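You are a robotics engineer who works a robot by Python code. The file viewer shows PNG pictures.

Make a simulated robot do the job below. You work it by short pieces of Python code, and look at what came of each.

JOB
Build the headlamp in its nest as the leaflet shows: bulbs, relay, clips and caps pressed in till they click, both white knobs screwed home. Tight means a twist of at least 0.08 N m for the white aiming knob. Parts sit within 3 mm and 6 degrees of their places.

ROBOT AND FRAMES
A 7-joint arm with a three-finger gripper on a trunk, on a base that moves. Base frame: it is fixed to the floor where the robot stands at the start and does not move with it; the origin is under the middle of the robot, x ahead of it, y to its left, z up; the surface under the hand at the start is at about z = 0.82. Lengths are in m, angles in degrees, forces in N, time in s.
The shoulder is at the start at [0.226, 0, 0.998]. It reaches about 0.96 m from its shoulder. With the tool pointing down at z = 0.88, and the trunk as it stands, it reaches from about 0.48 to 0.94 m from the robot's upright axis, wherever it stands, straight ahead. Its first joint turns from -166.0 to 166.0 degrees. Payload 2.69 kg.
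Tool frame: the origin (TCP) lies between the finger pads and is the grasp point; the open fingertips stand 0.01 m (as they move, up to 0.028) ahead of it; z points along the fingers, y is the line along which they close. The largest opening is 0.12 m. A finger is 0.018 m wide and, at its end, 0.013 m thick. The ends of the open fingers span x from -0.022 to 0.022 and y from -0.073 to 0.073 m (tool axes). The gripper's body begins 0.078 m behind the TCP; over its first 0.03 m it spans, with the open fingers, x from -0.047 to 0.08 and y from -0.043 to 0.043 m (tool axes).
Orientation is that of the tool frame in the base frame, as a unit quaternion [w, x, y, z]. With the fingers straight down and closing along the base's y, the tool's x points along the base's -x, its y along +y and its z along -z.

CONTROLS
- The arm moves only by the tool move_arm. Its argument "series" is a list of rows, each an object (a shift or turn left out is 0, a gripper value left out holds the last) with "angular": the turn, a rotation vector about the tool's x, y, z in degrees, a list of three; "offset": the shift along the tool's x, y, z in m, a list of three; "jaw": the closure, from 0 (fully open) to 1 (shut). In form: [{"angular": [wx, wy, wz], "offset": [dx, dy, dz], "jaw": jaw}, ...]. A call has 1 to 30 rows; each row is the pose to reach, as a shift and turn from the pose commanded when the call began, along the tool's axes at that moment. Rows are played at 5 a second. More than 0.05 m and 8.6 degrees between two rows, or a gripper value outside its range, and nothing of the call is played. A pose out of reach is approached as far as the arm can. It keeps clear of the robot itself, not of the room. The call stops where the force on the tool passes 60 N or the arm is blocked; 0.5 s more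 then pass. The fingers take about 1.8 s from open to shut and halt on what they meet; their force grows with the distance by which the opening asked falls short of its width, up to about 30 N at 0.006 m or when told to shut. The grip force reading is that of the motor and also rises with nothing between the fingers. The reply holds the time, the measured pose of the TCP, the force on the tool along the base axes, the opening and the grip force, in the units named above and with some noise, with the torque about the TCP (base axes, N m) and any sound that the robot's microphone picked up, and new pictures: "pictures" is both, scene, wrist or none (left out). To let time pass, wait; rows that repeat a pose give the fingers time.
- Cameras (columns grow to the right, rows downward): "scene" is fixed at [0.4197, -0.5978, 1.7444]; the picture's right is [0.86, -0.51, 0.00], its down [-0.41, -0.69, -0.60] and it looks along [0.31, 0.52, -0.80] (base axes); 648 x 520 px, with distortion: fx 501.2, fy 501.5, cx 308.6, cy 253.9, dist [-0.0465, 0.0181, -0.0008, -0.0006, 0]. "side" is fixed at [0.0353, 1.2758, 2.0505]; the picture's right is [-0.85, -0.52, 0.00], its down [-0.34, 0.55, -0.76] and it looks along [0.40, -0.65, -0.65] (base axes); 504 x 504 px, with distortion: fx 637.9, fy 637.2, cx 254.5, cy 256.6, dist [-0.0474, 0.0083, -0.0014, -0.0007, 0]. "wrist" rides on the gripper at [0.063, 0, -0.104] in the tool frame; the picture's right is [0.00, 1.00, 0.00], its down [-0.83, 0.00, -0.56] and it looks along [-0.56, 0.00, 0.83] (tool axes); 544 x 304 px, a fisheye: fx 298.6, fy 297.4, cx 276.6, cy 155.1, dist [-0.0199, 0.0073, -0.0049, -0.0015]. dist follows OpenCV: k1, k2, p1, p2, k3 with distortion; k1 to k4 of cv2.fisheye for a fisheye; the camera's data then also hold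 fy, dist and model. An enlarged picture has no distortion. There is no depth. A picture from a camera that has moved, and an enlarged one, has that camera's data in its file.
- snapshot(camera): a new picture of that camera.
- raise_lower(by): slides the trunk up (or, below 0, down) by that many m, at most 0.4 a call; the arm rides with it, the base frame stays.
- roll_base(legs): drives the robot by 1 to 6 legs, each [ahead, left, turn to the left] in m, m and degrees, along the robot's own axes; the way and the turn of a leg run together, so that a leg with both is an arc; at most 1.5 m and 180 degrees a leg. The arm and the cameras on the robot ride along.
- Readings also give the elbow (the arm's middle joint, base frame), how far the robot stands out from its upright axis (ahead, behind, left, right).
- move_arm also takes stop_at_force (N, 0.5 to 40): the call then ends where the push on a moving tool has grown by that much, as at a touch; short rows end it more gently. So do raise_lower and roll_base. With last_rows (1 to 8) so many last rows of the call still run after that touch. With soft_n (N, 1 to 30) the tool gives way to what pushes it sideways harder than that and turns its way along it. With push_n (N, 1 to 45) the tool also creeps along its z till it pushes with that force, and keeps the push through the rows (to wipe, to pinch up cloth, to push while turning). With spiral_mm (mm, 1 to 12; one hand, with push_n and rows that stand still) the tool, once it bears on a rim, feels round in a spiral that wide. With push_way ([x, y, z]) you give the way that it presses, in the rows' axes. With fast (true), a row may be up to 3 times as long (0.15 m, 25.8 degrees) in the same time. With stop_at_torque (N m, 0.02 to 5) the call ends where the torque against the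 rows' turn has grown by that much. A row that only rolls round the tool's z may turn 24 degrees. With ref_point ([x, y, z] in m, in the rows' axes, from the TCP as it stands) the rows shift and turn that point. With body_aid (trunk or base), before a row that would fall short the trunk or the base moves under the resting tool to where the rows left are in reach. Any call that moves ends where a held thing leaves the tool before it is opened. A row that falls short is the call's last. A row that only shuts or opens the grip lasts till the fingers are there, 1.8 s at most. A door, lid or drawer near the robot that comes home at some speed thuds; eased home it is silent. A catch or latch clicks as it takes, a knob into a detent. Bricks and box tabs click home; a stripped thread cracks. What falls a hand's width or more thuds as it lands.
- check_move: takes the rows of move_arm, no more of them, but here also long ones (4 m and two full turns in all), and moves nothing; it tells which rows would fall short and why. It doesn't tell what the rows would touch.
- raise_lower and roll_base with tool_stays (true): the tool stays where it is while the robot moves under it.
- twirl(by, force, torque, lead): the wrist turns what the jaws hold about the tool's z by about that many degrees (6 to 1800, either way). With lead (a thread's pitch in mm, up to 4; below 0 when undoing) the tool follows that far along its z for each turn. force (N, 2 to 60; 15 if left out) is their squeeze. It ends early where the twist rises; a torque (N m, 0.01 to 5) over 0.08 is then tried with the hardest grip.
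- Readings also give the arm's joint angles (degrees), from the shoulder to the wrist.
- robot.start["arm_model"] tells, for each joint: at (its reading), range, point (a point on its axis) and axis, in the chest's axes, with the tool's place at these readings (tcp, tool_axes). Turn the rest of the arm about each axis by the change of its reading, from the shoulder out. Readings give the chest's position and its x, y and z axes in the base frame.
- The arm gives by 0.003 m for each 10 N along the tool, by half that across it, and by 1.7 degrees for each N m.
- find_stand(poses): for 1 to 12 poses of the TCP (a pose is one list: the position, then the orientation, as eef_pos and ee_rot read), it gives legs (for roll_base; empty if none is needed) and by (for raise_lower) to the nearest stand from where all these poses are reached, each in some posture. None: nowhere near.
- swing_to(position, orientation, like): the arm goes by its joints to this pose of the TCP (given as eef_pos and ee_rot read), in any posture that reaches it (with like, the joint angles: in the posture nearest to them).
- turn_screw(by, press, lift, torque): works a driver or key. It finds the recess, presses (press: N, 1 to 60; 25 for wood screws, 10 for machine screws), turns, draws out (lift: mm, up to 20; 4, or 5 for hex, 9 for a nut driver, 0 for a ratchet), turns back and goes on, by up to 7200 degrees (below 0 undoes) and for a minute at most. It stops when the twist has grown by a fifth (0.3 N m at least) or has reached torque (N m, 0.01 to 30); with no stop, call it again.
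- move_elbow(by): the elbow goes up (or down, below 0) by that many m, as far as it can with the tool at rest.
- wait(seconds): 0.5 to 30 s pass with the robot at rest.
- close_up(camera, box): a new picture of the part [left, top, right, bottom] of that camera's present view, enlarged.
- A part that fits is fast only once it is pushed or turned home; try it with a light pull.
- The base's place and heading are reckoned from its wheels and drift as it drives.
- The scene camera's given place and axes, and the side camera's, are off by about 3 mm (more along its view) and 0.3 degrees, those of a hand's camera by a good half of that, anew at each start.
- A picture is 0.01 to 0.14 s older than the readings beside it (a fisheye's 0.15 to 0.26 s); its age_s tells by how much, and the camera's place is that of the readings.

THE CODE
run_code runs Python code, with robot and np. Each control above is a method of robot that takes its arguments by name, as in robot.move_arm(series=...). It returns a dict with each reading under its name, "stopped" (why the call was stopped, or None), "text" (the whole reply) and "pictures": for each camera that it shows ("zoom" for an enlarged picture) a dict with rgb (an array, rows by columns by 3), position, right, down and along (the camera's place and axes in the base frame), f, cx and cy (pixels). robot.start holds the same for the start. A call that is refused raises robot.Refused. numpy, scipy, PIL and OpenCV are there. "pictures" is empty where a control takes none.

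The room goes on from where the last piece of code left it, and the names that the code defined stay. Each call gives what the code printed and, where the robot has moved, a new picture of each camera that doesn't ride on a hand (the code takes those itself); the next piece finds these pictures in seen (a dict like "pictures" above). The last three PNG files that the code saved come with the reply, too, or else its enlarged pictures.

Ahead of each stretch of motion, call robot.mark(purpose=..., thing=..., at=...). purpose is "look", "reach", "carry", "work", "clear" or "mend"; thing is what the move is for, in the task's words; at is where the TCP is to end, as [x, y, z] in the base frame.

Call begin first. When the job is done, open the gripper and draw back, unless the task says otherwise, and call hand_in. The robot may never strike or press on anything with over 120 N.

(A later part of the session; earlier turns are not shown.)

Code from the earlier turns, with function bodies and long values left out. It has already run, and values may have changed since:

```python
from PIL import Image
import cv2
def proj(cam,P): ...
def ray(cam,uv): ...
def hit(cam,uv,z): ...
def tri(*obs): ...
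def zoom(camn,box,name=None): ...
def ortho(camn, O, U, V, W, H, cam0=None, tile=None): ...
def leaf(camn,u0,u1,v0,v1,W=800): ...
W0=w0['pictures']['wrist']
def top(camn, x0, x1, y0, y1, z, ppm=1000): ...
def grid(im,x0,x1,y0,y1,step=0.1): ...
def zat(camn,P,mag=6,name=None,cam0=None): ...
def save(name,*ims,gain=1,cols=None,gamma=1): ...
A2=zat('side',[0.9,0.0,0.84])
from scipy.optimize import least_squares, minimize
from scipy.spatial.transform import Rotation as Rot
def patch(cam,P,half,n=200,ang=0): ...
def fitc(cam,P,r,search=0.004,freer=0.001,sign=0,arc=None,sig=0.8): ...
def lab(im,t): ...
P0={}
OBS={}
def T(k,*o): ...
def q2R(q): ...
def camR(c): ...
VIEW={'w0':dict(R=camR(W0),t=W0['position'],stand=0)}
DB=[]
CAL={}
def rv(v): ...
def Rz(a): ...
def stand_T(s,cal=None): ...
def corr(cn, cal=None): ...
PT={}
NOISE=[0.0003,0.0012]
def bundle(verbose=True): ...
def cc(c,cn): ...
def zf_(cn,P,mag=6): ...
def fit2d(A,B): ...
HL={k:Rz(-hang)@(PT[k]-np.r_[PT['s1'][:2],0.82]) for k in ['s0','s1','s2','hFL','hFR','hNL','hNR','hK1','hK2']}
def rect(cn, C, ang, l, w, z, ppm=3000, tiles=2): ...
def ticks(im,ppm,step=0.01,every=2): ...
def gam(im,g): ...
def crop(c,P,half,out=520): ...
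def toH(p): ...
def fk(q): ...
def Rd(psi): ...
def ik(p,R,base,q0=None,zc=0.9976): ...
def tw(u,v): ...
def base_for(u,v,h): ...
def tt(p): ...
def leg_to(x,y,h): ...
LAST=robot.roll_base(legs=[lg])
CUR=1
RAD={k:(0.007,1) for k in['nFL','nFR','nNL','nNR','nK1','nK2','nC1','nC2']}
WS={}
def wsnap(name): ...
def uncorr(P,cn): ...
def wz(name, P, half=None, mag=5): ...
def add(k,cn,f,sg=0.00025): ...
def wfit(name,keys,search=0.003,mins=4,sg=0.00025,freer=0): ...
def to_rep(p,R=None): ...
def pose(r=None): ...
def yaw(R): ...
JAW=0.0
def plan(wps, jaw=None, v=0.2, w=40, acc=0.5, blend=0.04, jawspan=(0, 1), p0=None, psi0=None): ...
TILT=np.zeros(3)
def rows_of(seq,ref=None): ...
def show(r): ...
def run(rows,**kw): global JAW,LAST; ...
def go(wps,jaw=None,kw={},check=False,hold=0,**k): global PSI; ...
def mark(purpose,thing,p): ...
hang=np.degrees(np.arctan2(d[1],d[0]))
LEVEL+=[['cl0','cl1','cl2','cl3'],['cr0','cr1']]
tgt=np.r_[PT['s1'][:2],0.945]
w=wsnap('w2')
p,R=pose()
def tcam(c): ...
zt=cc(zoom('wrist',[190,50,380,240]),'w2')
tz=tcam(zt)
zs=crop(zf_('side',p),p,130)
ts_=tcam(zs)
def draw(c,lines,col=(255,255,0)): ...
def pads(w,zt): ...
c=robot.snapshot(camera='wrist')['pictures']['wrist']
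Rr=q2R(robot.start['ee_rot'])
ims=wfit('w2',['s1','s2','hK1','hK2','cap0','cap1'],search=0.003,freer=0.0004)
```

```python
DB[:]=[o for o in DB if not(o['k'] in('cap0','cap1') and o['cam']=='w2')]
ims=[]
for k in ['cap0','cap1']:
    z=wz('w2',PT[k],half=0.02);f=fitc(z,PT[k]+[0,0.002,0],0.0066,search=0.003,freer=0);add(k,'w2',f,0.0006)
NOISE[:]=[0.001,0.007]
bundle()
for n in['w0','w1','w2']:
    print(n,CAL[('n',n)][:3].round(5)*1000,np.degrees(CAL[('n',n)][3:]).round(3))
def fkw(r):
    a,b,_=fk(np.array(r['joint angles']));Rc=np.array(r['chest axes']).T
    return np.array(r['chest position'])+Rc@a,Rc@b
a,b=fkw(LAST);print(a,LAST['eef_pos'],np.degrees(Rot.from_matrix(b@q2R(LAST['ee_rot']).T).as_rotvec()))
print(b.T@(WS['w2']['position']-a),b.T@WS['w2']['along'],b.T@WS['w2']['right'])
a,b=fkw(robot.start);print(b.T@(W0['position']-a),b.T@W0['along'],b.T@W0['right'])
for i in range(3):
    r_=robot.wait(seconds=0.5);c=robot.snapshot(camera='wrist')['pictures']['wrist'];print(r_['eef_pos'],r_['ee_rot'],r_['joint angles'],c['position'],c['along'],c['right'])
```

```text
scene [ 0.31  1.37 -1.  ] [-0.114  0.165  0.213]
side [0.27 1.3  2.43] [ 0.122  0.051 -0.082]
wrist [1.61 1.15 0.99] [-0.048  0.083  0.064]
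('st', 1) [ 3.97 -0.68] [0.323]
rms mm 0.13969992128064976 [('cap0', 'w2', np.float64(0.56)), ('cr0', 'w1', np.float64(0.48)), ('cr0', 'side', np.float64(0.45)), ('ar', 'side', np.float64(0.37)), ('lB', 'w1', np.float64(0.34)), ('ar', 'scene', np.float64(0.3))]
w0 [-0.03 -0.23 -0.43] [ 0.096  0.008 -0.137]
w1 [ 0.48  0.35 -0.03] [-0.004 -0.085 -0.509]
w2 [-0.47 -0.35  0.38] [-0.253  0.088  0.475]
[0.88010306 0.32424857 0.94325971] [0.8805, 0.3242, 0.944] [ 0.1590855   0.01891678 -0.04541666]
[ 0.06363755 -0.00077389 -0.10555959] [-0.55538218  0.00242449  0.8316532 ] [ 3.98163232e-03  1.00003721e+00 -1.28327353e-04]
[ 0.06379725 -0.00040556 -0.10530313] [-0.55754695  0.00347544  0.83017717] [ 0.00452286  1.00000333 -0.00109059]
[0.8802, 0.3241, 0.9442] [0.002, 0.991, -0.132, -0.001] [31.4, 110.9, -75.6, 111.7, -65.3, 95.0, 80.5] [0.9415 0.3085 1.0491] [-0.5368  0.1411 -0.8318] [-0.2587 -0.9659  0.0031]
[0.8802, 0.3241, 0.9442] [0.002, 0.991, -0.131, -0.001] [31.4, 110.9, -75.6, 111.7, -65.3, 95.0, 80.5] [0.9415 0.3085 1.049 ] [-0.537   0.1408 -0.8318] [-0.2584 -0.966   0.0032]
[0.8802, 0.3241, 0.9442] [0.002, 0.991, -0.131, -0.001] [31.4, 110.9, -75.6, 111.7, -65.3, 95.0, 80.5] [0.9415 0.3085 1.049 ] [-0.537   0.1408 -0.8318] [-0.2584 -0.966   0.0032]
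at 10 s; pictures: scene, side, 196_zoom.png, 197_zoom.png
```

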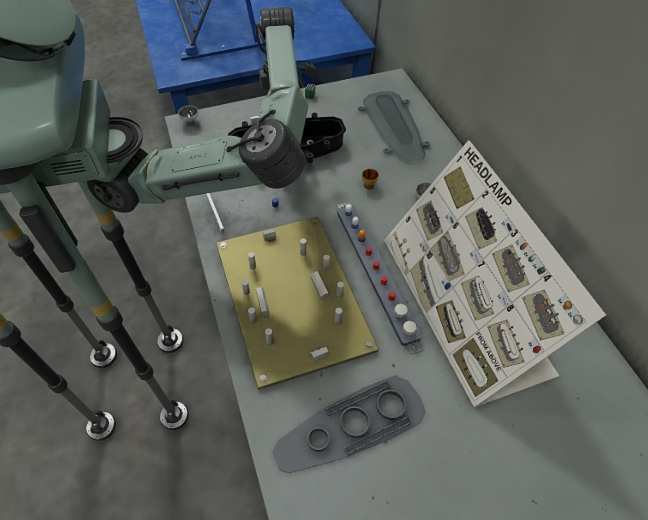

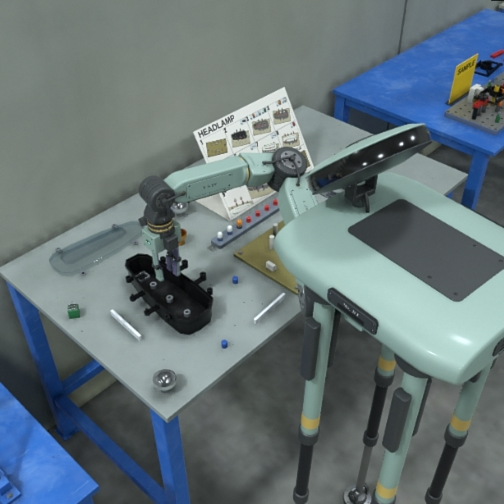

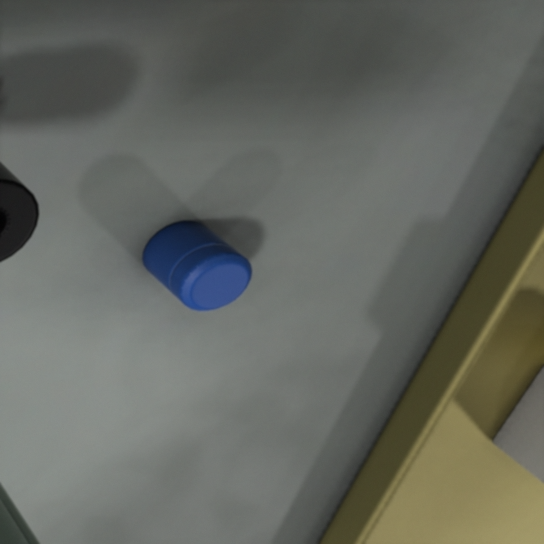

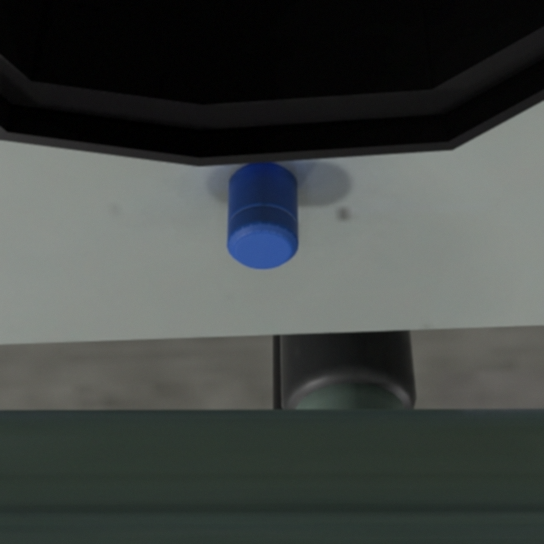

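```python
LAST=r_
DB[:]=[o for o in DB if o['cam']!='w2'];CAL.pop(('n','w2'))
wsnap('w2')
RAD.update(cap0=(0.0066,0),cap1=(0.0066,0),hK1=(0.00325,-1),hK2=(0.00325,-1))
ims=wfit('w2',['s1','s2','hK1','hK2'],search=0.004)+wfit('w2',['cap0','cap1'],search=0.004,mins=3,sg=0.0007)
save('a.png',*ims,cols=8)
NOISE[:]=[0.0005,0.002]
bundle()
for n in['w0','w1','w2']:
    print(n,CAL[('n',n)][:3].round(5)*1000,np.degrees(CAL[('n',n)][3:]).round(3))
p,R=pose();print(p,PT['s1'])
```

```text
s1 [-0.06 -0.66] 5.2 12.7
s2 [ 0.18 -1.23] 5.2 10.9
hK1 [ 0.63 -0.22] 3.25 9.2
hK2 [ 1.06 -0.68] 3.25 8.0
cap0 [ 1.48 -0.57] 6.6 4.1
cap1 [ 0.63 -2.73] 6.6 3.7
scene [ 1.    0.86 -0.71] [-0.121  0.165  0.242]
side [-0.07  1.58  2.77] [ 0.113  0.057 -0.054]
wrist [1.32 1.29 1.21] [-0.085  0.072  0.142]
('st', 1) [5.06 3.65] [-0.046]
rms mm 0.13614088224251103 [('cr0', 'w1', np.float64(0.48)), ('cap0', 'w2', np.float64(0.47)), ('cr0', 'side', np.float64(0.45)), ('ar', 'side', np.float64(0.38)), ('lB', 'w1', np.float64(0.34)), ('ar', 'scene', np.float64(0.28))]
w0 [-0.02 -0.06 -0.32] [ 0.043  0.04  -0.036]
w1 [0.13 0.07 0.06] [-0.026 -0.029 -0.04 ]
w2 [-0.13 -0.07  0.23] [-0.015  0.032  0.031]
[0.88526438 0.32724569 0.9442    ] [0.88457624 0.32788985 0.83624998]
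at 10 s; pictures: a.png
```

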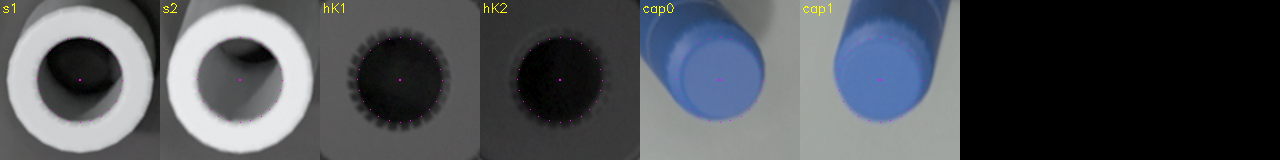

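```python
def settle(s=0.5):
    global LAST
    LAST=robot.wait(seconds=s);show(LAST)
d=PT['s0']-PT['s2'];hang=np.degrees(np.arctan2(d[1],d[0]))
zs1=PT['s1'][2]
go([(np.r_[PT['s1'][:2],zs1+0.032],hang)],v=0.12,hold=2)
wsnap('w3');ims=wfit('w3',['s1'],search=0.003)
zt=cc(zoom('wrist',[190,50,380,240]),'w3');save('a.png',draw(tcam(zt),pads(0.035,0.027)),gamma=0.7)
p,R=pose();print(R.T@(PT['s1']-p))
```

```text
t 11.7 p [0.8835 0.3285 0.8678] yaw -15.22 zaxis [-0.0025 -0.0037] F [1.1, 0.4, -0.2] T [0.01, 0.02, 0.0] w 0.032 g 0.1 q [31, 106, -84, 117, -73, 88, 83] stop None
   > mean force: [0.24, 0.42, -0.01]
   > joints allow a turn about the tool's z of: [90.0, -250.0]
s1 [-1.01 -1.74] 5.2 10.9
[0.0012903  0.00020915 0.03154934]
at 12 s; pictures: scene, side, a.png
```

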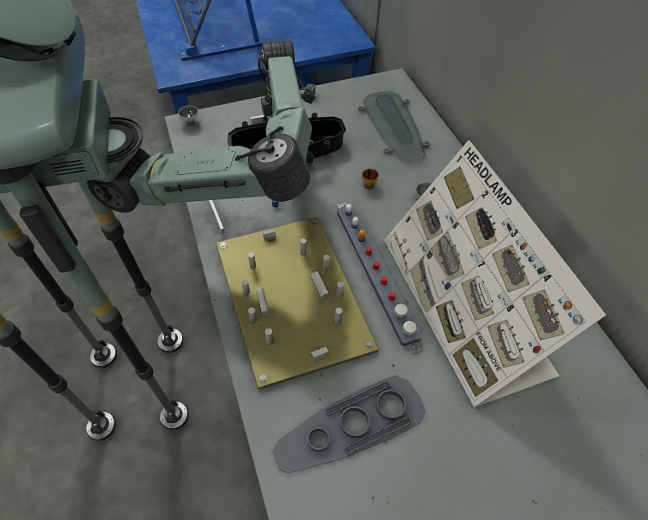

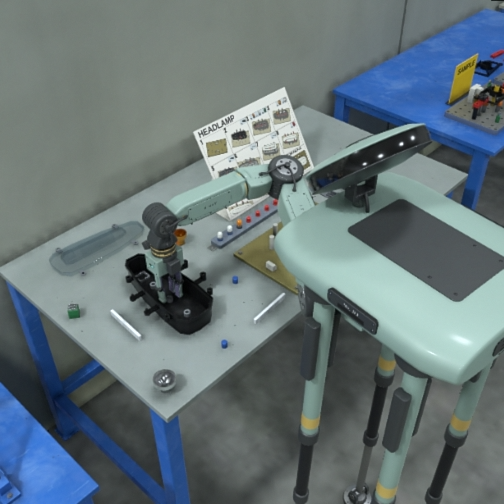

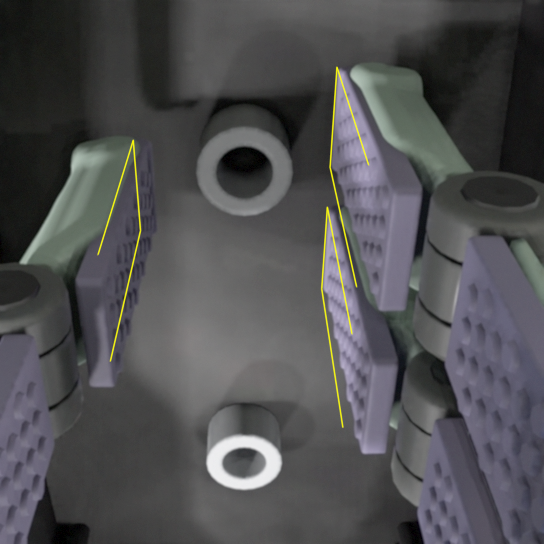

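```python
def relrows(dw,n,dpsi=0,jaw=None,level=False):
    # straight world-frame shift dw in n rows
    p,R=pose();rows=[]
    tl=-Rot.from_matrix(R@Rd(yaw(R)).T).as_rotvec()+TILT if level else np.zeros(3)
    for i in range(1,n+1):
        f=i/n;g=min(1,2*f)
        d=dict(offset=[float(x) for x in R.T@(np.array(dw)*[g,g,f])],angular=[float(x) for x in np.degrees(R.T@(tl*g+np.radians([0,0,dpsi*g])))])
        if jaw is not None:d['jaw']=float(jaw)
        rows.append(d)
    return rows
p,R=pose()
run(relrows(R@[0.0008,0.0003,0]+[0,0,-0.0135],4),stop_at_force=4)
```

```text
t 13.0 p [0.8848 0.3274 0.8545] yaw -15.11 zaxis [-0.0025 -0.0037] F [0.4, -0.1, -0.3] T [0.01, -0.01, -0.04] w 0.032 g 0.1 q [31, 106, -85, 117, -74, 87, 83] stop None
   > joints allow a turn about the tool's z of: [90.0, -250.0]
at 13 s; pictures: scene, side
```

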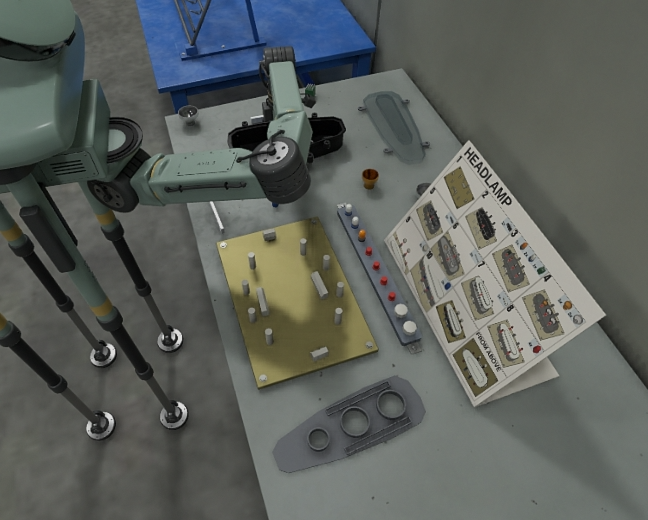

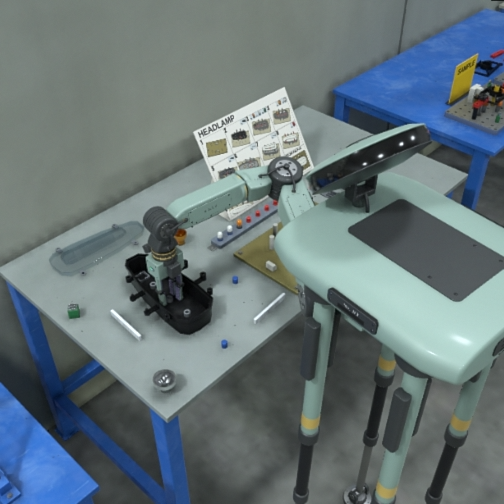

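```python
def grip(j,n=3):
    return run([dict(jaw=float(j))]*n)
grip(1.0)
w=wsnap('w4')
p,R=pose()
zt=cc(zoom('wrist',[215,70,345,200]),'w4');tz=tcam(zt);print(tz['position'],tz['along'],tz['right'])
f=fitc(wz('w4',PT['s1'],half=0.015),PT['s1'],0.0052,search=0.003,sign=-1,freer=0.0003);print(R.T@(f['C']-p),f['r'])
f2=fitc(wz('w4',PT['s2'],half=0.015),PT['s2'],0.0052,search=0.003,sign=-1,freer=0.0003);print(R.T@(f2['C']-p),f2['r'],f2['s'])
save('a.png',draw(tz,pads(LAST['gripper_width'],0.027)),w,gamma=0.7)
```

```text
t 14.4 p [0.8849 0.3275 0.8544] yaw -15.11 zaxis [ 0.0017 -0.0022] F [1.0, -0.3, -0.2] T [0.01, 0.0, 0.08] w 0.0161 g 29.4 q [31, 106, -85, 117, -74, 87, 82] stop None
   > mean force: [0.13, 0.11, 0.21]
   > joints allow a turn about the tool's z of: [90.0, -250.0]
[ 0.06132701  0.00065088 -0.10347747] [-0.55876415  0.00565682  0.8293851 ] [ 0.0036895   1.00009737 -0.00421899]
[-0.00140032  0.00157374  0.01814966] 0.005304863277774409
[-0.07703282  0.00147401  0.01800165] 0.005257081661464213 11.218605995178223
at 14 s; pictures: scene, side, a.png
```

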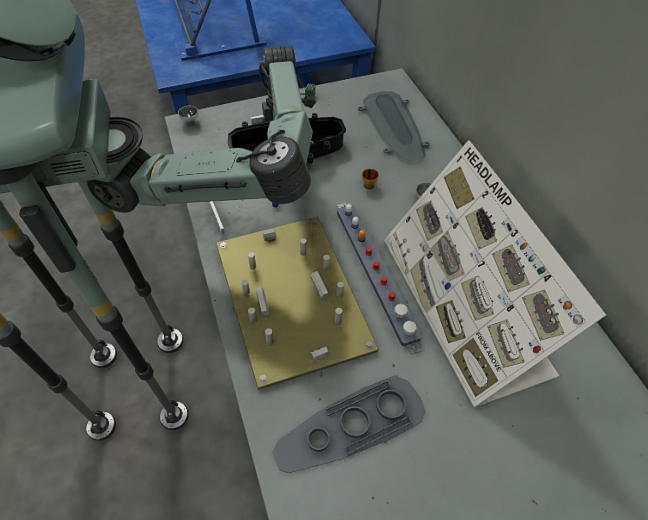

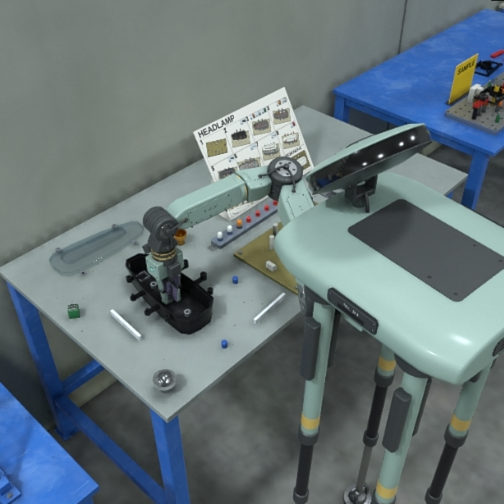

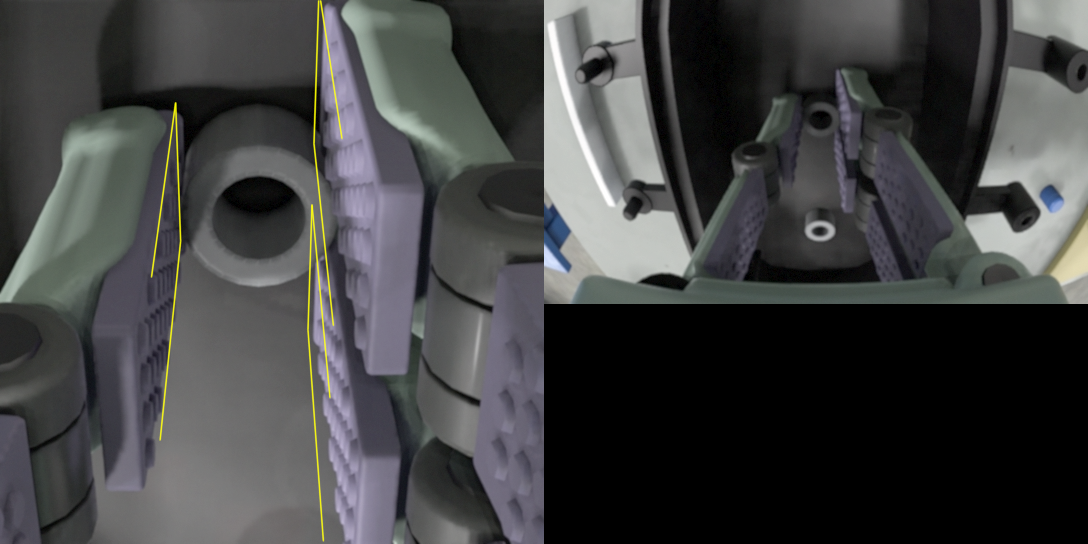

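```python
TCLOG=[]
def logtc(c=None):
    c=c or robot.snapshot(camera='wrist')['pictures']['wrist']
    Rr=q2R(LAST['ee_rot']);TCLOG.append((Rr.T@(c['position']-LAST['eef_pos']),Rot.from_matrix(Rr.T@camR(c))))
    return c
logtc()
# housing in the camera frame at the grasp
def camtrue(name):
    R,t=corr(name);v=VIEW[name];return R@v['t']+t,Rot.from_matrix(R@v['R']).as_matrix()
cp,cR=camtrue('w4')
Hs1=cR.T@(f['C']-cp);Hdir=cR.T@(f['C']-f2['C']);print(np.degrees(np.arctan2(*(f['C']-f2['C'])[[1,0]])))
ks=['FL','FR','NL','NR','K1','K2']
nang,nt,e=fit2d([HL['h'+k] for k in ks],[PT['n'+k] for k in ks]);print(nang,nt)
p,R=pose()
tgt=np.r_[nt-(Rd(nang)@[-0.001,0.001,0])[:2],0.922]
mark('carry','housing',np.r_[tgt[:2],0.865])
go([(np.r_[p[:2],0.945],hang),(np.r_[tgt[:2],0.945],nang),(tgt,nang)],v=0.15,w=35,acc=0.3,blend=0.03,hold=3,check=True)
w=wsnap('w5');logtc(w);Image.fromarray(w['rgb']).resize((1088,608),Image.LANCZOS).save('w.png')
save('a.png',zat('scene',np.r_[nt,0.88],3))
```

```text
-15.18198386095865
78.21631472062438 [ 0.67427029 -0.09107296]
25 every row is in reach
t 19.5 p [ 0.6725 -0.0906  0.9214] yaw 77.77 zaxis [-0.0028  0.0003] F [-0.2, -0.3, -3.7] T [-0.01, 0.0, 0.03] w 0.0161 g 29.3 q [101, 102, -72, 118, -70, 99, -76] stop None
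   > mean force: [0.14, -0.13, -3.08]
   > joints allow a turn about the tool's z of: [60.0, -100.0]
at 20 s; pictures: scene, side, w.png, a.png
```

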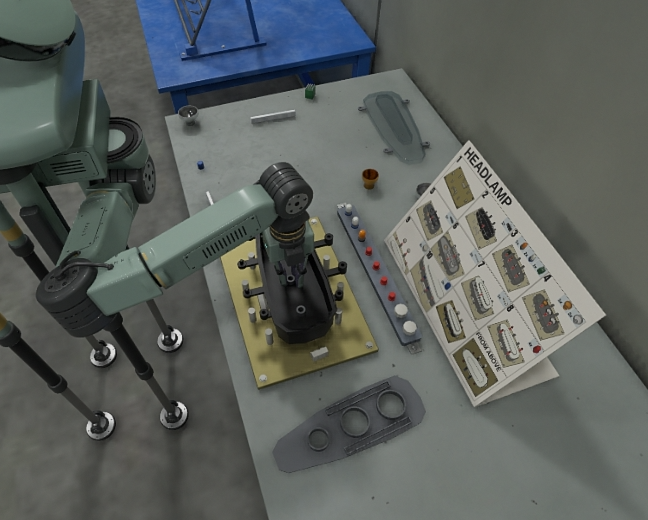

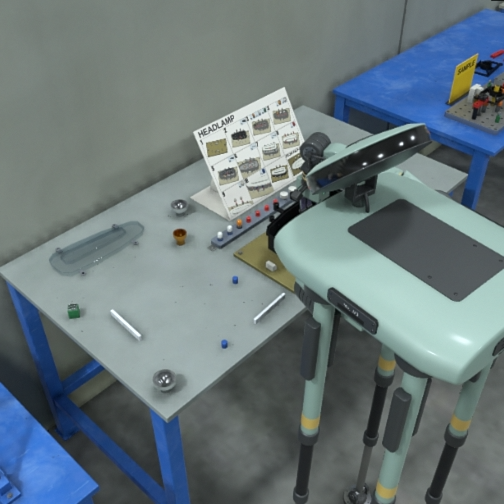

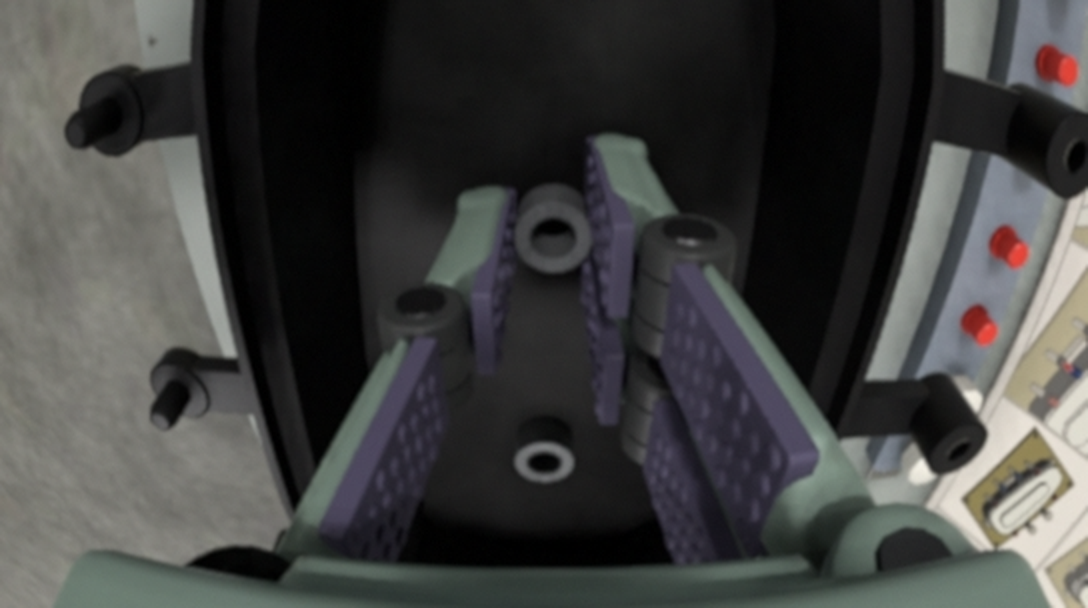

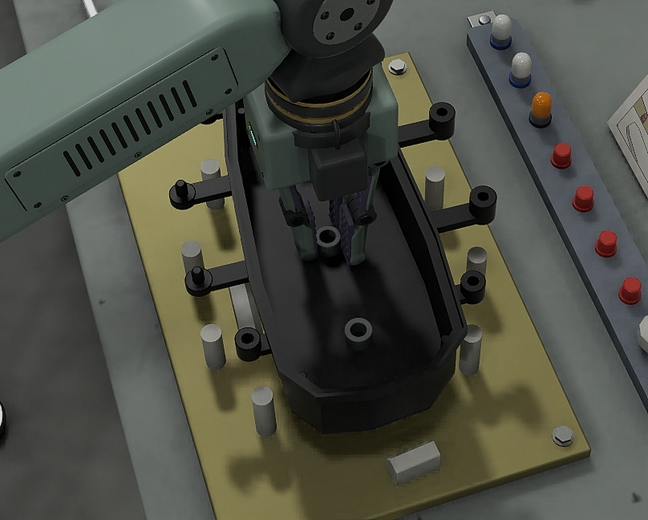

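```python
ZT=PT['s1'][2]-0.016   # table height in the present fit
HL={k:Rz(-hang)@(PT[k]-np.r_[PT['s1'][:2],ZT]) for k in HL};print({k:(v*1000).round(1) for k,v in HL.items()},ZT)
def body_fit(model,obs,x0,tilt_sd=0.02,z_sd=0.001):
    # obs: list of (key, circle fit). returns x,y,z,yaw,tiltx,tilty
    def res(x):
        R=rv([x[4],x[5],0])@Rz(x[3]);e=[]
        for k,f in obs:
            v=R@model[k]+x[:3]-f['o'];e.append((v-f['dir']*(v@f['dir']))/0.0002)
        return np.r_[np.ravel(e),x[4]/tilt_sd,x[5]/tilt_sd,(x[2]-x0[2])/z_sd]
    o=least_squares(res,np.r_[x0,0,0],x_scale=[1e-3,1e-3,1e-3,.1,1e-3,1e-3]);return o.x,np.linalg.norm(o.fun[:-3].reshape(-1,3),axis=1)*0.2
p,R=pose();zb_=ZT+p[2]-0.8544
obs=[];ims=[]
for k in['s1','s2','hK1','hK2','hFR','hNR']:
    P=Rz(yaw(R))@HL[k]+np.r_[p[:2],zb_];f=fitc(zf_('scene',P),P,RAD[k][0],search=0.005,sign=-1,freer=0);obs.append((k,f));ims.append(lab(gam(f['im'],.6),k))
x,e=body_fit(HL,obs,np.r_[p[:2],zb_,yaw(R)]);print('scene',x.round(4),e.round(2),'target',nt,nang,zb_)
ims+=wfit('w5',['cl1','cl2','cl3'],search=0.004,mins=99)
obw=[]
for k in['s1','s2','hK1','hK2']:
    P=Rz(yaw(R))@HL[k]+np.r_[p[:2],zb_];z=wz('w5',P,half=0.012)
    if z is None: continue
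    f=fitc(z,P,RAD[k][0],search=0.005,sign=-1,freer=0);obw.append((k,f));ims.append(lab(gam(f['im'],.6),k))
x2,e=body_fit(HL,obw,np.r_[p[:2],zb_,yaw(R)]);print('wrist',x2.round(4),e.round(2))
save('a.png',*ims,cols=7)
```

```text
{'s0': array([74.1,  0. , 16. ]), 's1': array([ 0.,  0., 16.]), 's2': array([-76.,   0.,  16.]), 'hFL': array([102. , -60.1,  60.1]), 'hFR': array([-88. , -71.9,  60.1]), 'hNL': array([102. ,  58. ,  60.1]), 'hNR': array([-87.9,  73. ,  60.1]), 'hK1': array([ 47. , -95. ,  60.2]), 'hK2': array([-28.1, -99. ,  60.2])} 0.820249981456563
scene [ 6.73900e-01 -9.15000e-02  8.87900e-01  7.60072e+01 -6.00000e-03
  1.70000e-03] [0.11 0.02 0.09 0.14 0.07 0.06] target [ 0.67427029 -0.09107296] 78.21631472062438 0.8872499814565629
cl1 [4.19 4.12] 6.4 3.5
cl2 [-1.95  2.47] 6.4 6.4
cl3 [-1.77  3.12] 6.4 6.3
wrist [ 6.74600e-01 -9.13000e-02  8.85500e-01  7.60312e+01 -4.30000e-03
  5.80000e-03] [0.06 0.05 0.08 0.06]
at 20 s; pictures: a.png
```

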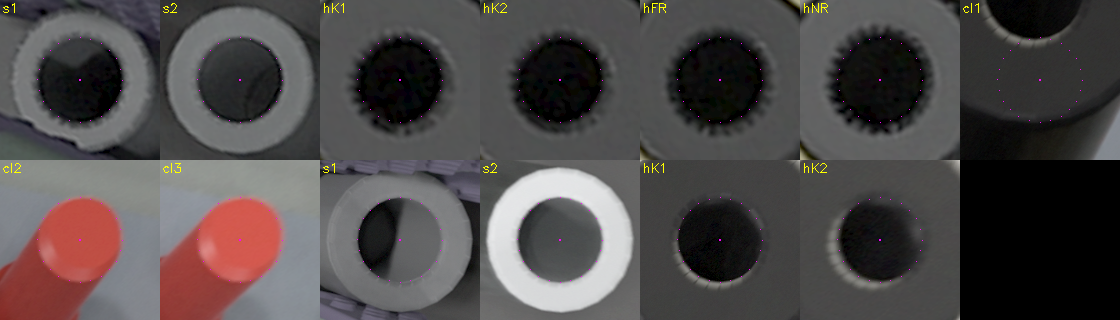

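```python
def scene_housing(zb_,c,ang,keys=['s1','s2','hK1','hK2','hFR','hNR'],zsd=0.001):
    obs=[];ims=[]
    for k in keys:
        P=Rz(ang)@HL[k]+np.r_[c[:2],zb_];f=fitc(zf_('scene',P),P,RAD[k][0],search=0.003,sign=-1,freer=0);ims.append(lab(gam(f['im'],.6),k))
        if f['s']>6:obs.append((k,f))
    x,e=body_fit(HL,obs,np.r_[c[:2],zb_,ang],z_sd=zsd);print('housing',x[:3].round(4),round(x[3],2),np.degrees(x[4:]).round(2),e.round(2));return x,ims
rows=relrows([nt[0]-x[0],nt[1]-x[1],-0.033],6,dpsi=nang-x[3]);run(rows+[rows[-1]]*2)
logtc();p,R=pose()
x,ims=scene_housing(ZT+p[2]-0.8544,nt,nang);print(nt,nang)
save('a.png',zat('scene',np.r_[nt+[0,-0.05],0.86],4))
```

```text
t 21.2 p [ 0.6728 -0.0882  0.8889] yaw 80.05 zaxis [-0.0028  0.0002] F [0.4, -0.8, -2.8] T [-0.01, 0.02, -0.01] w 0.0161 g 30.0 q [102, 100, -76, 121, -74, 97, -77] stop None
   > mean force: [0.14, 0.41, -3.25]
   > joints allow a turn about the tool's z of: [90.0, -90.0]
housing [ 0.6737 -0.0904  0.8563] 78.08 [-0.48 -0.01] [0.14 0.15 0.16 0.05 0.52 0.44]
[ 0.67427029 -0.09107296] 78.21631472062438
at 21 s; pictures: scene, side, a.png
```

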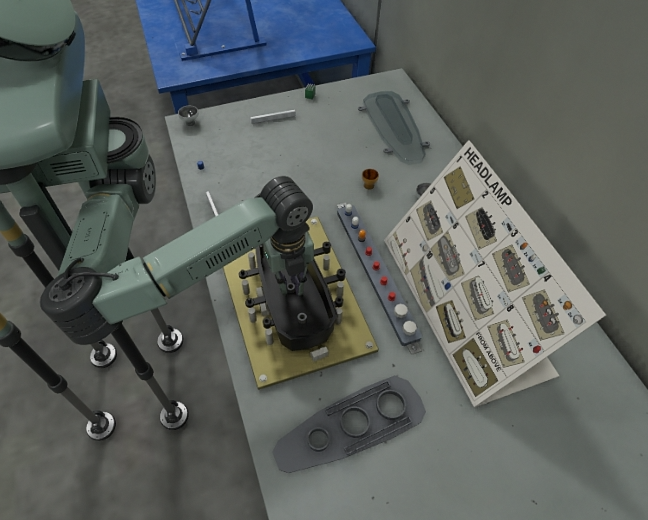

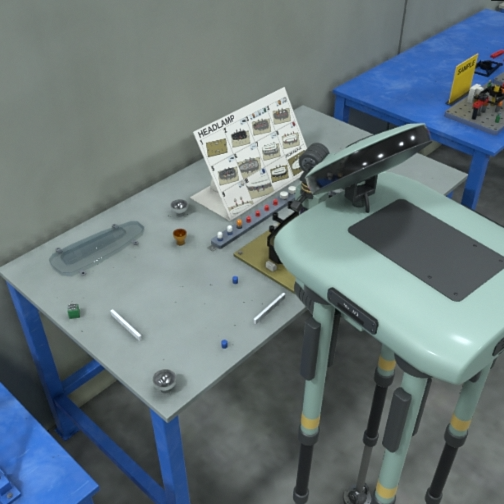

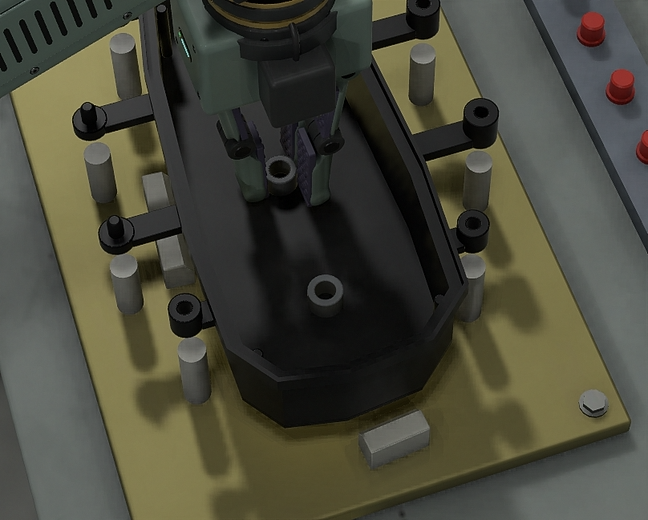

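```python
run(relrows([0.0004,-0.0003,-0.029],8,dpsi=0.12),stop_at_force=6)
logtc();p,R=pose()
x,ims=scene_housing(ZT+p[2]-0.8544,nt,nang);print(nt,nang,ZT+p[2]-0.8544)
save('a.png',zat('scene',np.r_[nt+[0,-0.05],0.86],4))
```

```text
t 23.3 p [ 0.6738 -0.0888  0.866 ] yaw 80.30 zaxis [-0.0026  0.0031] F [-0.1, -0.1, -1.7] T [0.01, -0.06, 0.0] w 0.0161 g 29.3 q [102, 98, -78, 122, -76, 96, -78] stop stopped in row 8: the force on the tool changed by as much as was asked; the commanded pose now lies on the row's line, as far along as the tool got
   > joints allow a turn about the tool's z of: [130.0, -90.0]
   > stopped in row 8: the force on the tool changed by as much as was asked; the commanded pose now lies on the row's line, as far along as the tool got
housing [ 0.673  -0.091   0.8338] 78.57 [-0.05  0.05] [0.2  0.23 0.45 0.01 0.86 0.64]
[ 0.67427029 -0.09107296] 78.21631472062438 0.831849981456563
at 23 s; pictures: scene, side, a.png
```

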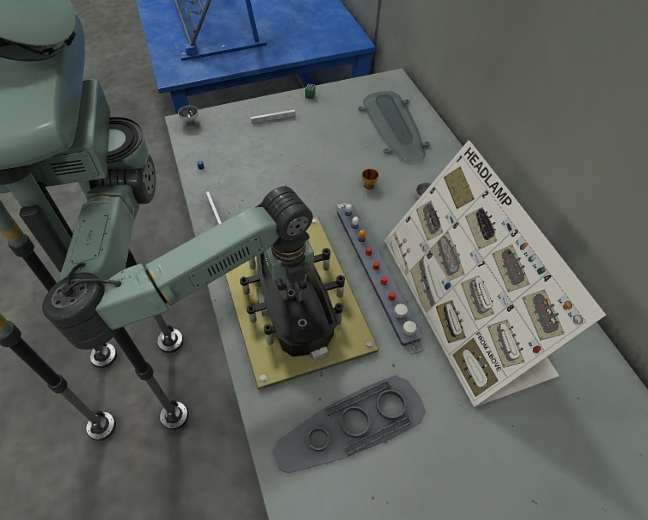

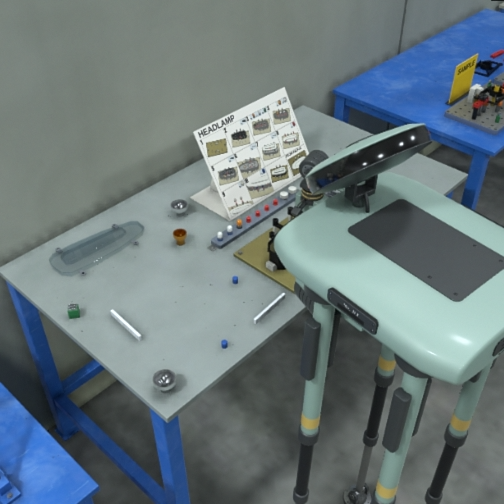

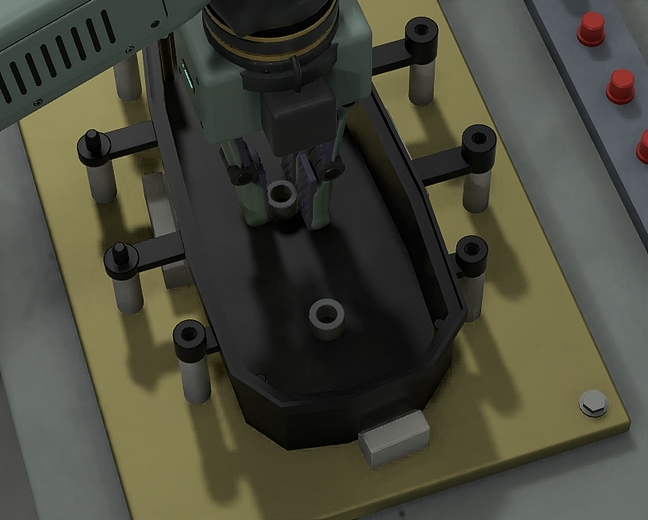

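```python
p,R=pose()
tdir=PT['cl0']-PT['cl3'];tdir/=np.linalg.norm(tdir);tang=np.degrees(np.arctan2(tdir[1],tdir[0]));print(tang)
for i,k in enumerate(['ab','wb1','wb0']):P0[k]=PT['cl0']+tdir*0.042*(i+1);print(k,P0[k])
mark('clear','housing',np.r_[p[:2],0.94])
run([dict(offset=[0,0,0.001]),dict(offset=[0,0,0.001],jaw=0.76)])
tgt=np.r_[P0['ab'][:2],0.905]
mark('reach','amber bulb',np.r_[tgt[:2],0.868])
go([(np.r_[p[:2],0.95],80),(np.r_[tgt[:2],0.95],tang),(tgt,tang)],blend=0.03,hold=3)
w=wsnap('w6');logtc(w);Image.fromarray(w['rgb']).resize((1088,608),Image.LANCZOS).save('w.png')
x,ims=scene_housing(ZT+0.01,nt,nang,keys=['s0','s1','s2','hK1','hK2','hFR','hNR','hFL','hNL']);print(nt,nang)
save('a.png',*ims)
```

```text
78.1590264979237
ab [ 0.88970336 -0.03808632  0.84813419]
wb1 [0.8983216  0.00301995 0.8481347 ]
wb0 [0.90693983 0.04412623 0.8481352 ]
t 24.0 p [ 0.6728 -0.091   0.8653] yaw 80.39 zaxis [-0.0026  0.0031] F [0.1, -0.7, -0.1] T [-0.02, 0.0, 0.02] w 0.0289 g 0.0 q [102, 98, -78, 122, -77, 96, -78] stop None
   > joints allow a turn about the tool's z of: [130.0, -90.0]
t 26.9 p [ 0.8902 -0.0367  0.9068] yaw 78.02 zaxis [ 0.0038 -0.0047] F [-0.2, 0.4, 0.6] T [0.01, 0.0, 0.02] w 0.0289 g 0.0 q [66, 106, -83, 97, -73, 95, -64] stop None
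   > mean force: [0.07, -0.23, 0.0]
   > joints allow a turn about the tool's z of: [240.0, -110.0]
   off target by [0.5 1.4 1.8]
housing [ 0.6737 -0.0905  0.8323] 78.5 [-0.02 -0.14] [0.05 0.07 0.11 0.75 0.17 0.92 0.54 0.54]
[ 0.67427029 -0.09107296] 78.21631472062438
at 27 s; pictures: scene, side, w.png, a.png
```

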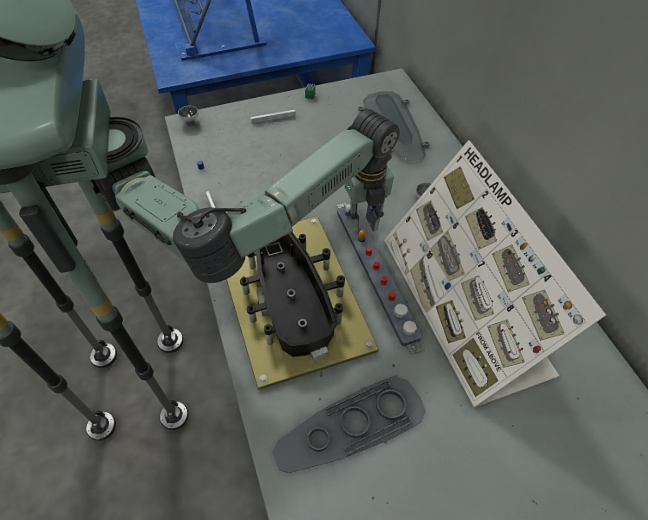

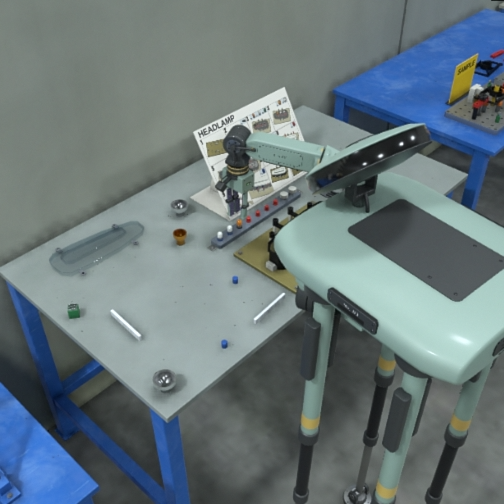

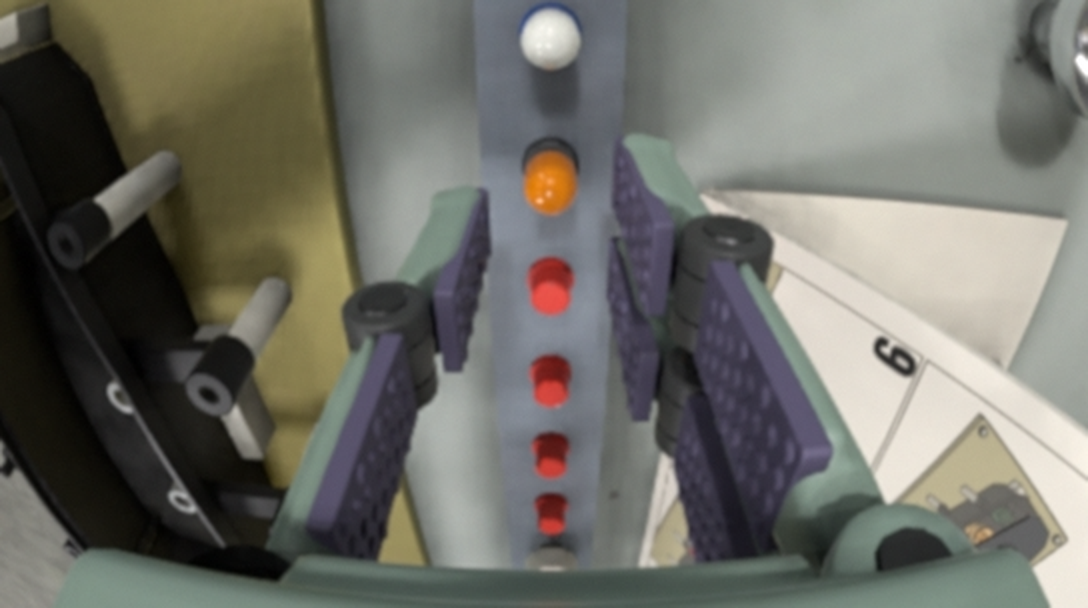

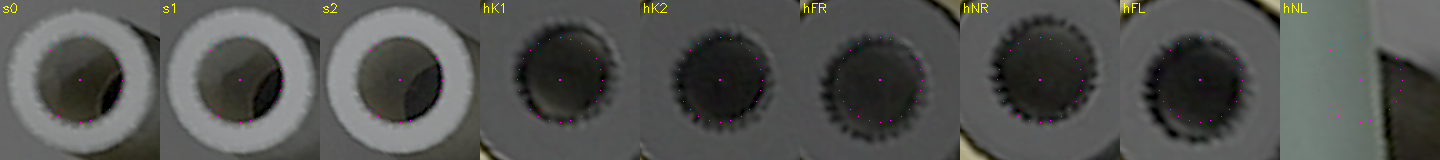

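```python
for a,b in TCLOG:print((a*1000).round(2),np.degrees((b*TCLOG[0][1].inv()).as_rotvec()).round(2))
NOISE[:]=[0.001,0.003]
ims=wfit('w6',['cl0','cl1','cl2','cl3'],search=0.003,sg=0.0005)
bundle()
for n in VIEW:
    if ('n',n) in CAL:print(n,CAL[('n',n)][:3].round(5)*1000,np.degrees(CAL[('n',n)][3:]).round(3))
def circ(C,r,n=48,R=np.eye(3)):
    t=np.linspace(0,2*np.pi,n+1);return np.array(C)+r*np.stack([np.cos(t),np.sin(t),0*t],1)@R.T
tdir=PT['cl0']-PT['cl3'];tdir/=np.linalg.norm(tdir)
for i,k in enumerate(['ab','wb1','wb0']):P0[k]=PT['cl0']+tdir*0.042*(i+1)
ZT=PT['s1'][2]-0.016;print(ZT,P0['ab'])
def prof(c,P,pr): return draw(c,[circ(np.r_[P[:2],z],r) for r,z in pr])
pr=[(0.009,ZT+0.014),(0.009,ZT+0.017),(0.007,ZT+0.037)]
a=crop(wz('w6',P0['ab'],half=0.02),P0['ab'],130);b=crop(zf_('scene',P0['ab']),P0['ab'],55);c_=crop(cc(A2,'side'),P0['ab'],42)
save('a.png',prof(a,P0['ab'],pr),prof(b,P0['ab'],pr),prof(c_,P0['ab'],pr))
```

```text
[  63.07   -0.68 -103.76] [0. 0. 0.]
[ 6.3780e+01  6.0000e-02 -1.0252e+02] [ 0.06  0.13 -0.11]
[  61.62    1.63 -103.32] [ 0.23  0.15 -0.02]
[ 6.2410e+01  6.0000e-02 -1.0414e+02] [ 0.05  0.16 -0.02]
[  63.33   -1.22 -105.35] [0.14 0.26 0.02]
cl0 [ 0.39 -0.11] 6.4 5.6
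cl1 [0.43 0.02] 6.4 5.0
cl2 [0.43 0.2 ] 6.4 4.5
cl3 [0.51 0.37] 6.4 4.3
scene [ 0.65  0.67 -1.02] [-0.117  0.164  0.226]
side [0.23 0.46 2.4 ] [ 0.12   0.054 -0.069]
wrist [0.77 1.2  1.01] [-0.091  0.074  0.121]
('st', 1) [4.95 3.53] [-0.07]
rms mm 0.1322470784047632 [('cr0', 'w1', np.float64(0.48)), ('cr0', 'side', np.float64(0.45)), ('cap0', 'w2', np.float64(0.43)), ('ar', 'side', np.float64(0.37)), ('lB', 'w1', np.float64(0.34)), ('ar', 'scene', np.float64(0.28))]
w0 [-0.05 -0.11 -0.58] [ 0.063  0.034 -0.066]
w1 [ 0.34  0.23 -0.1 ] [-0.013 -0.029 -0.051]
w2 [-0.62 -0.76  0.31] [-0.059  0.042  0.044]
w3 [ 0.31  0.75 -0.05] [ 0.014 -0.005  0.002]
w6 [-0.02 -0.21  0.35] [-0.038  0.007 -0.001]
0.8204514349920662 [ 0.88929445 -0.03860727  0.84826846]
at 27 s; pictures: a.png
```

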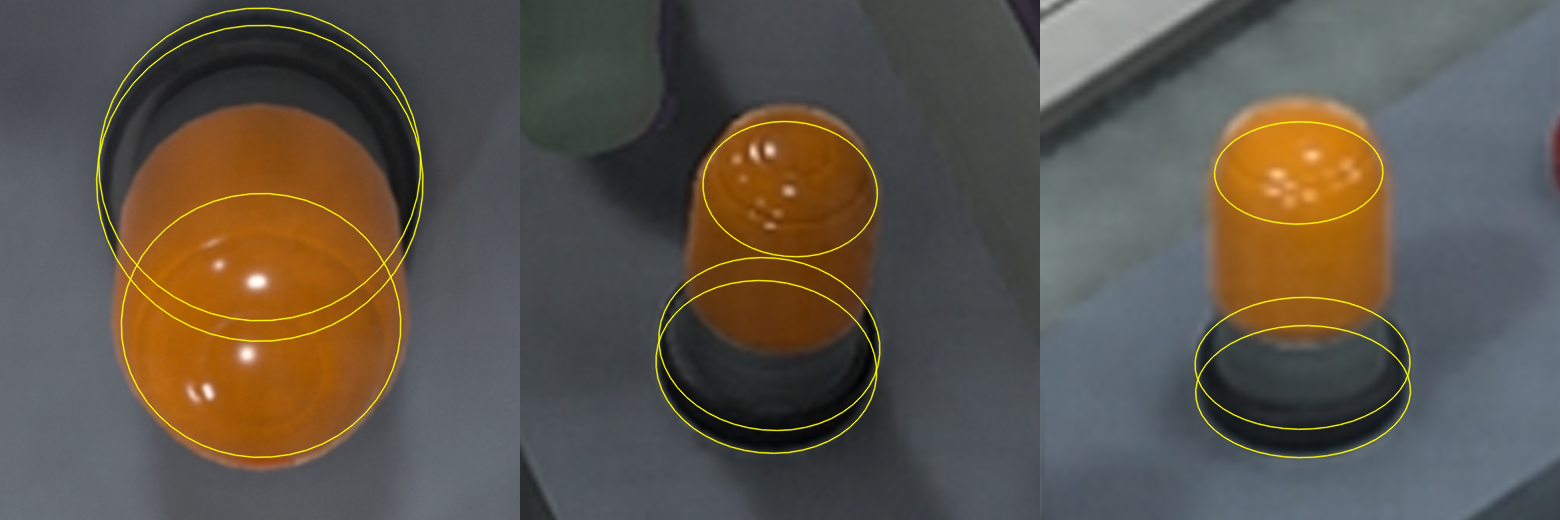

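```python
TCp=np.array([0.063,0,-0.104]);TCR=Rot.concatenate([b for a,b in TCLOG]).mean().as_matrix()
print(TCR.round(4))
CAMNOW=WS['w6']
def pose(r=None):
    c=CAMNOW;Rr=Rot.from_matrix(camR(c)@TCR.T).as_matrix();Rs,ts=stand_T(CUR)
    return Rs@(c['position']-Rr@TCp)+ts,Rs@Rr
def run(rows,**kw):
    global LAST,JAW,CAMNOW
    LAST=robot.move_arm(series=rows,**kw)
    js=[x['jaw'] for x in rows if 'jaw' in x]
    if js:JAW=js[-1]
    CAMNOW=logtc();show(LAST);return LAST
def after(r):
    global LAST,CAMNOW
    LAST=r;CAMNOW=logtc();show(LAST);return r
def settle(s=0.5): return after(robot.wait(seconds=s))
def show(r):
    p,R=pose();print('t',r['t'],'p',p.round(4),'yaw %.2f'%yaw(R),'zax',R[:2,2].round(4),'F',r['force'],'T',r['ft_torque'],'w',r['gripper_width'],'g',r['grasp_force'],'q',np.round(r['joint angles']).astype(int).tolist())
    std=('t:','eef_pos','ee_rot','force:','ft_torque','gripper_width','grasp_force','joint angles','elbow','trunk travel','robot x','stands out','chest ','joints allow')
    for l in r['text'].split('\n'):
        if not l.startswith(std):print('   >',l)
def vpose(name):
    # tool pose as corrected by that view's own fit
    v=VIEW[name];n=CAL.get(('n',name),np.zeros(6));Rr=Rot.from_matrix(v['R']@TCR.T).as_matrix();t=v['t']-Rr@TCp
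    c=v['t']+0.12*v['R'][:,2];Rn=rv(n[3:]);Rs,ts=stand_T(v['stand'])
    return Rs@(Rn@(t-c)+c+n[:3])+ts,Rs@Rn@Rr
def tcam(c,name=None):
    p,R=vpose(name) if name else pose();d=dict(c);d['position']=R.T@(c['position']-p)
    for k in('right','down','along'):d[k]=R.T@c[k]
    return d
G=np.array([0,0.001,0])
p,R=vpose('w6');print(p,pose()[0],R.T@(P0['ab']-p))
tg_=np.r_[P0['ab'][:2],ZT+0.046]-Rd(tang)@G
rows=relrows(tg_-p,5,level=True);run(rows)
grip(1.0)
w=wsnap('w7');zt=tcam(cc(zoom('wrist',[225,70,335,180]),'w7'),'w7')
pr=[(0.009,0.032),(0.009,0.029),(0.0075,0.022),(0.0075,0.009)]
save('a.png',draw(zt,[circ([G[0],G[1],z],r) for r,z in pr]+pads(LAST['gripper_width'],0.027)),zat('scene',P0['ab']))
```

```text
[[ 5.600e-03 -8.315e-01 -5.555e-01]
 [ 1.000e+00  4.600e-03  3.200e-03]
 [-1.000e-04 -5.555e-01  8.315e-01]]
[ 0.88869483 -0.03644429  0.90835427] [ 0.88871072 -0.03623181  0.90800501] [-0.00185037  0.00080105  0.0600939 ]
t 28.3 p [ 0.89   -0.0373  0.8658] yaw 77.98 zax [ 0.0038 -0.0039] F [-0.4, 0.4, 0.4] T [-0.02, -0.01, 0.0] w 0.0289 g 0.1 q [66, 103, -86, 99, -77, 91, -63]
t 29.7 p [ 0.8871 -0.0377  0.8649] yaw 77.94 zax [-0.0037  0.0007] F [-0.5, 0.0, 1.9] T [0.02, -0.06, 0.0] w 0.0135 g 29.4 q [66, 103, -86, 99, -76, 92, -64]
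   > mean force: [-0.07, 0.54, 1.43]
at 30 s; pictures: scene, side, a.png
```

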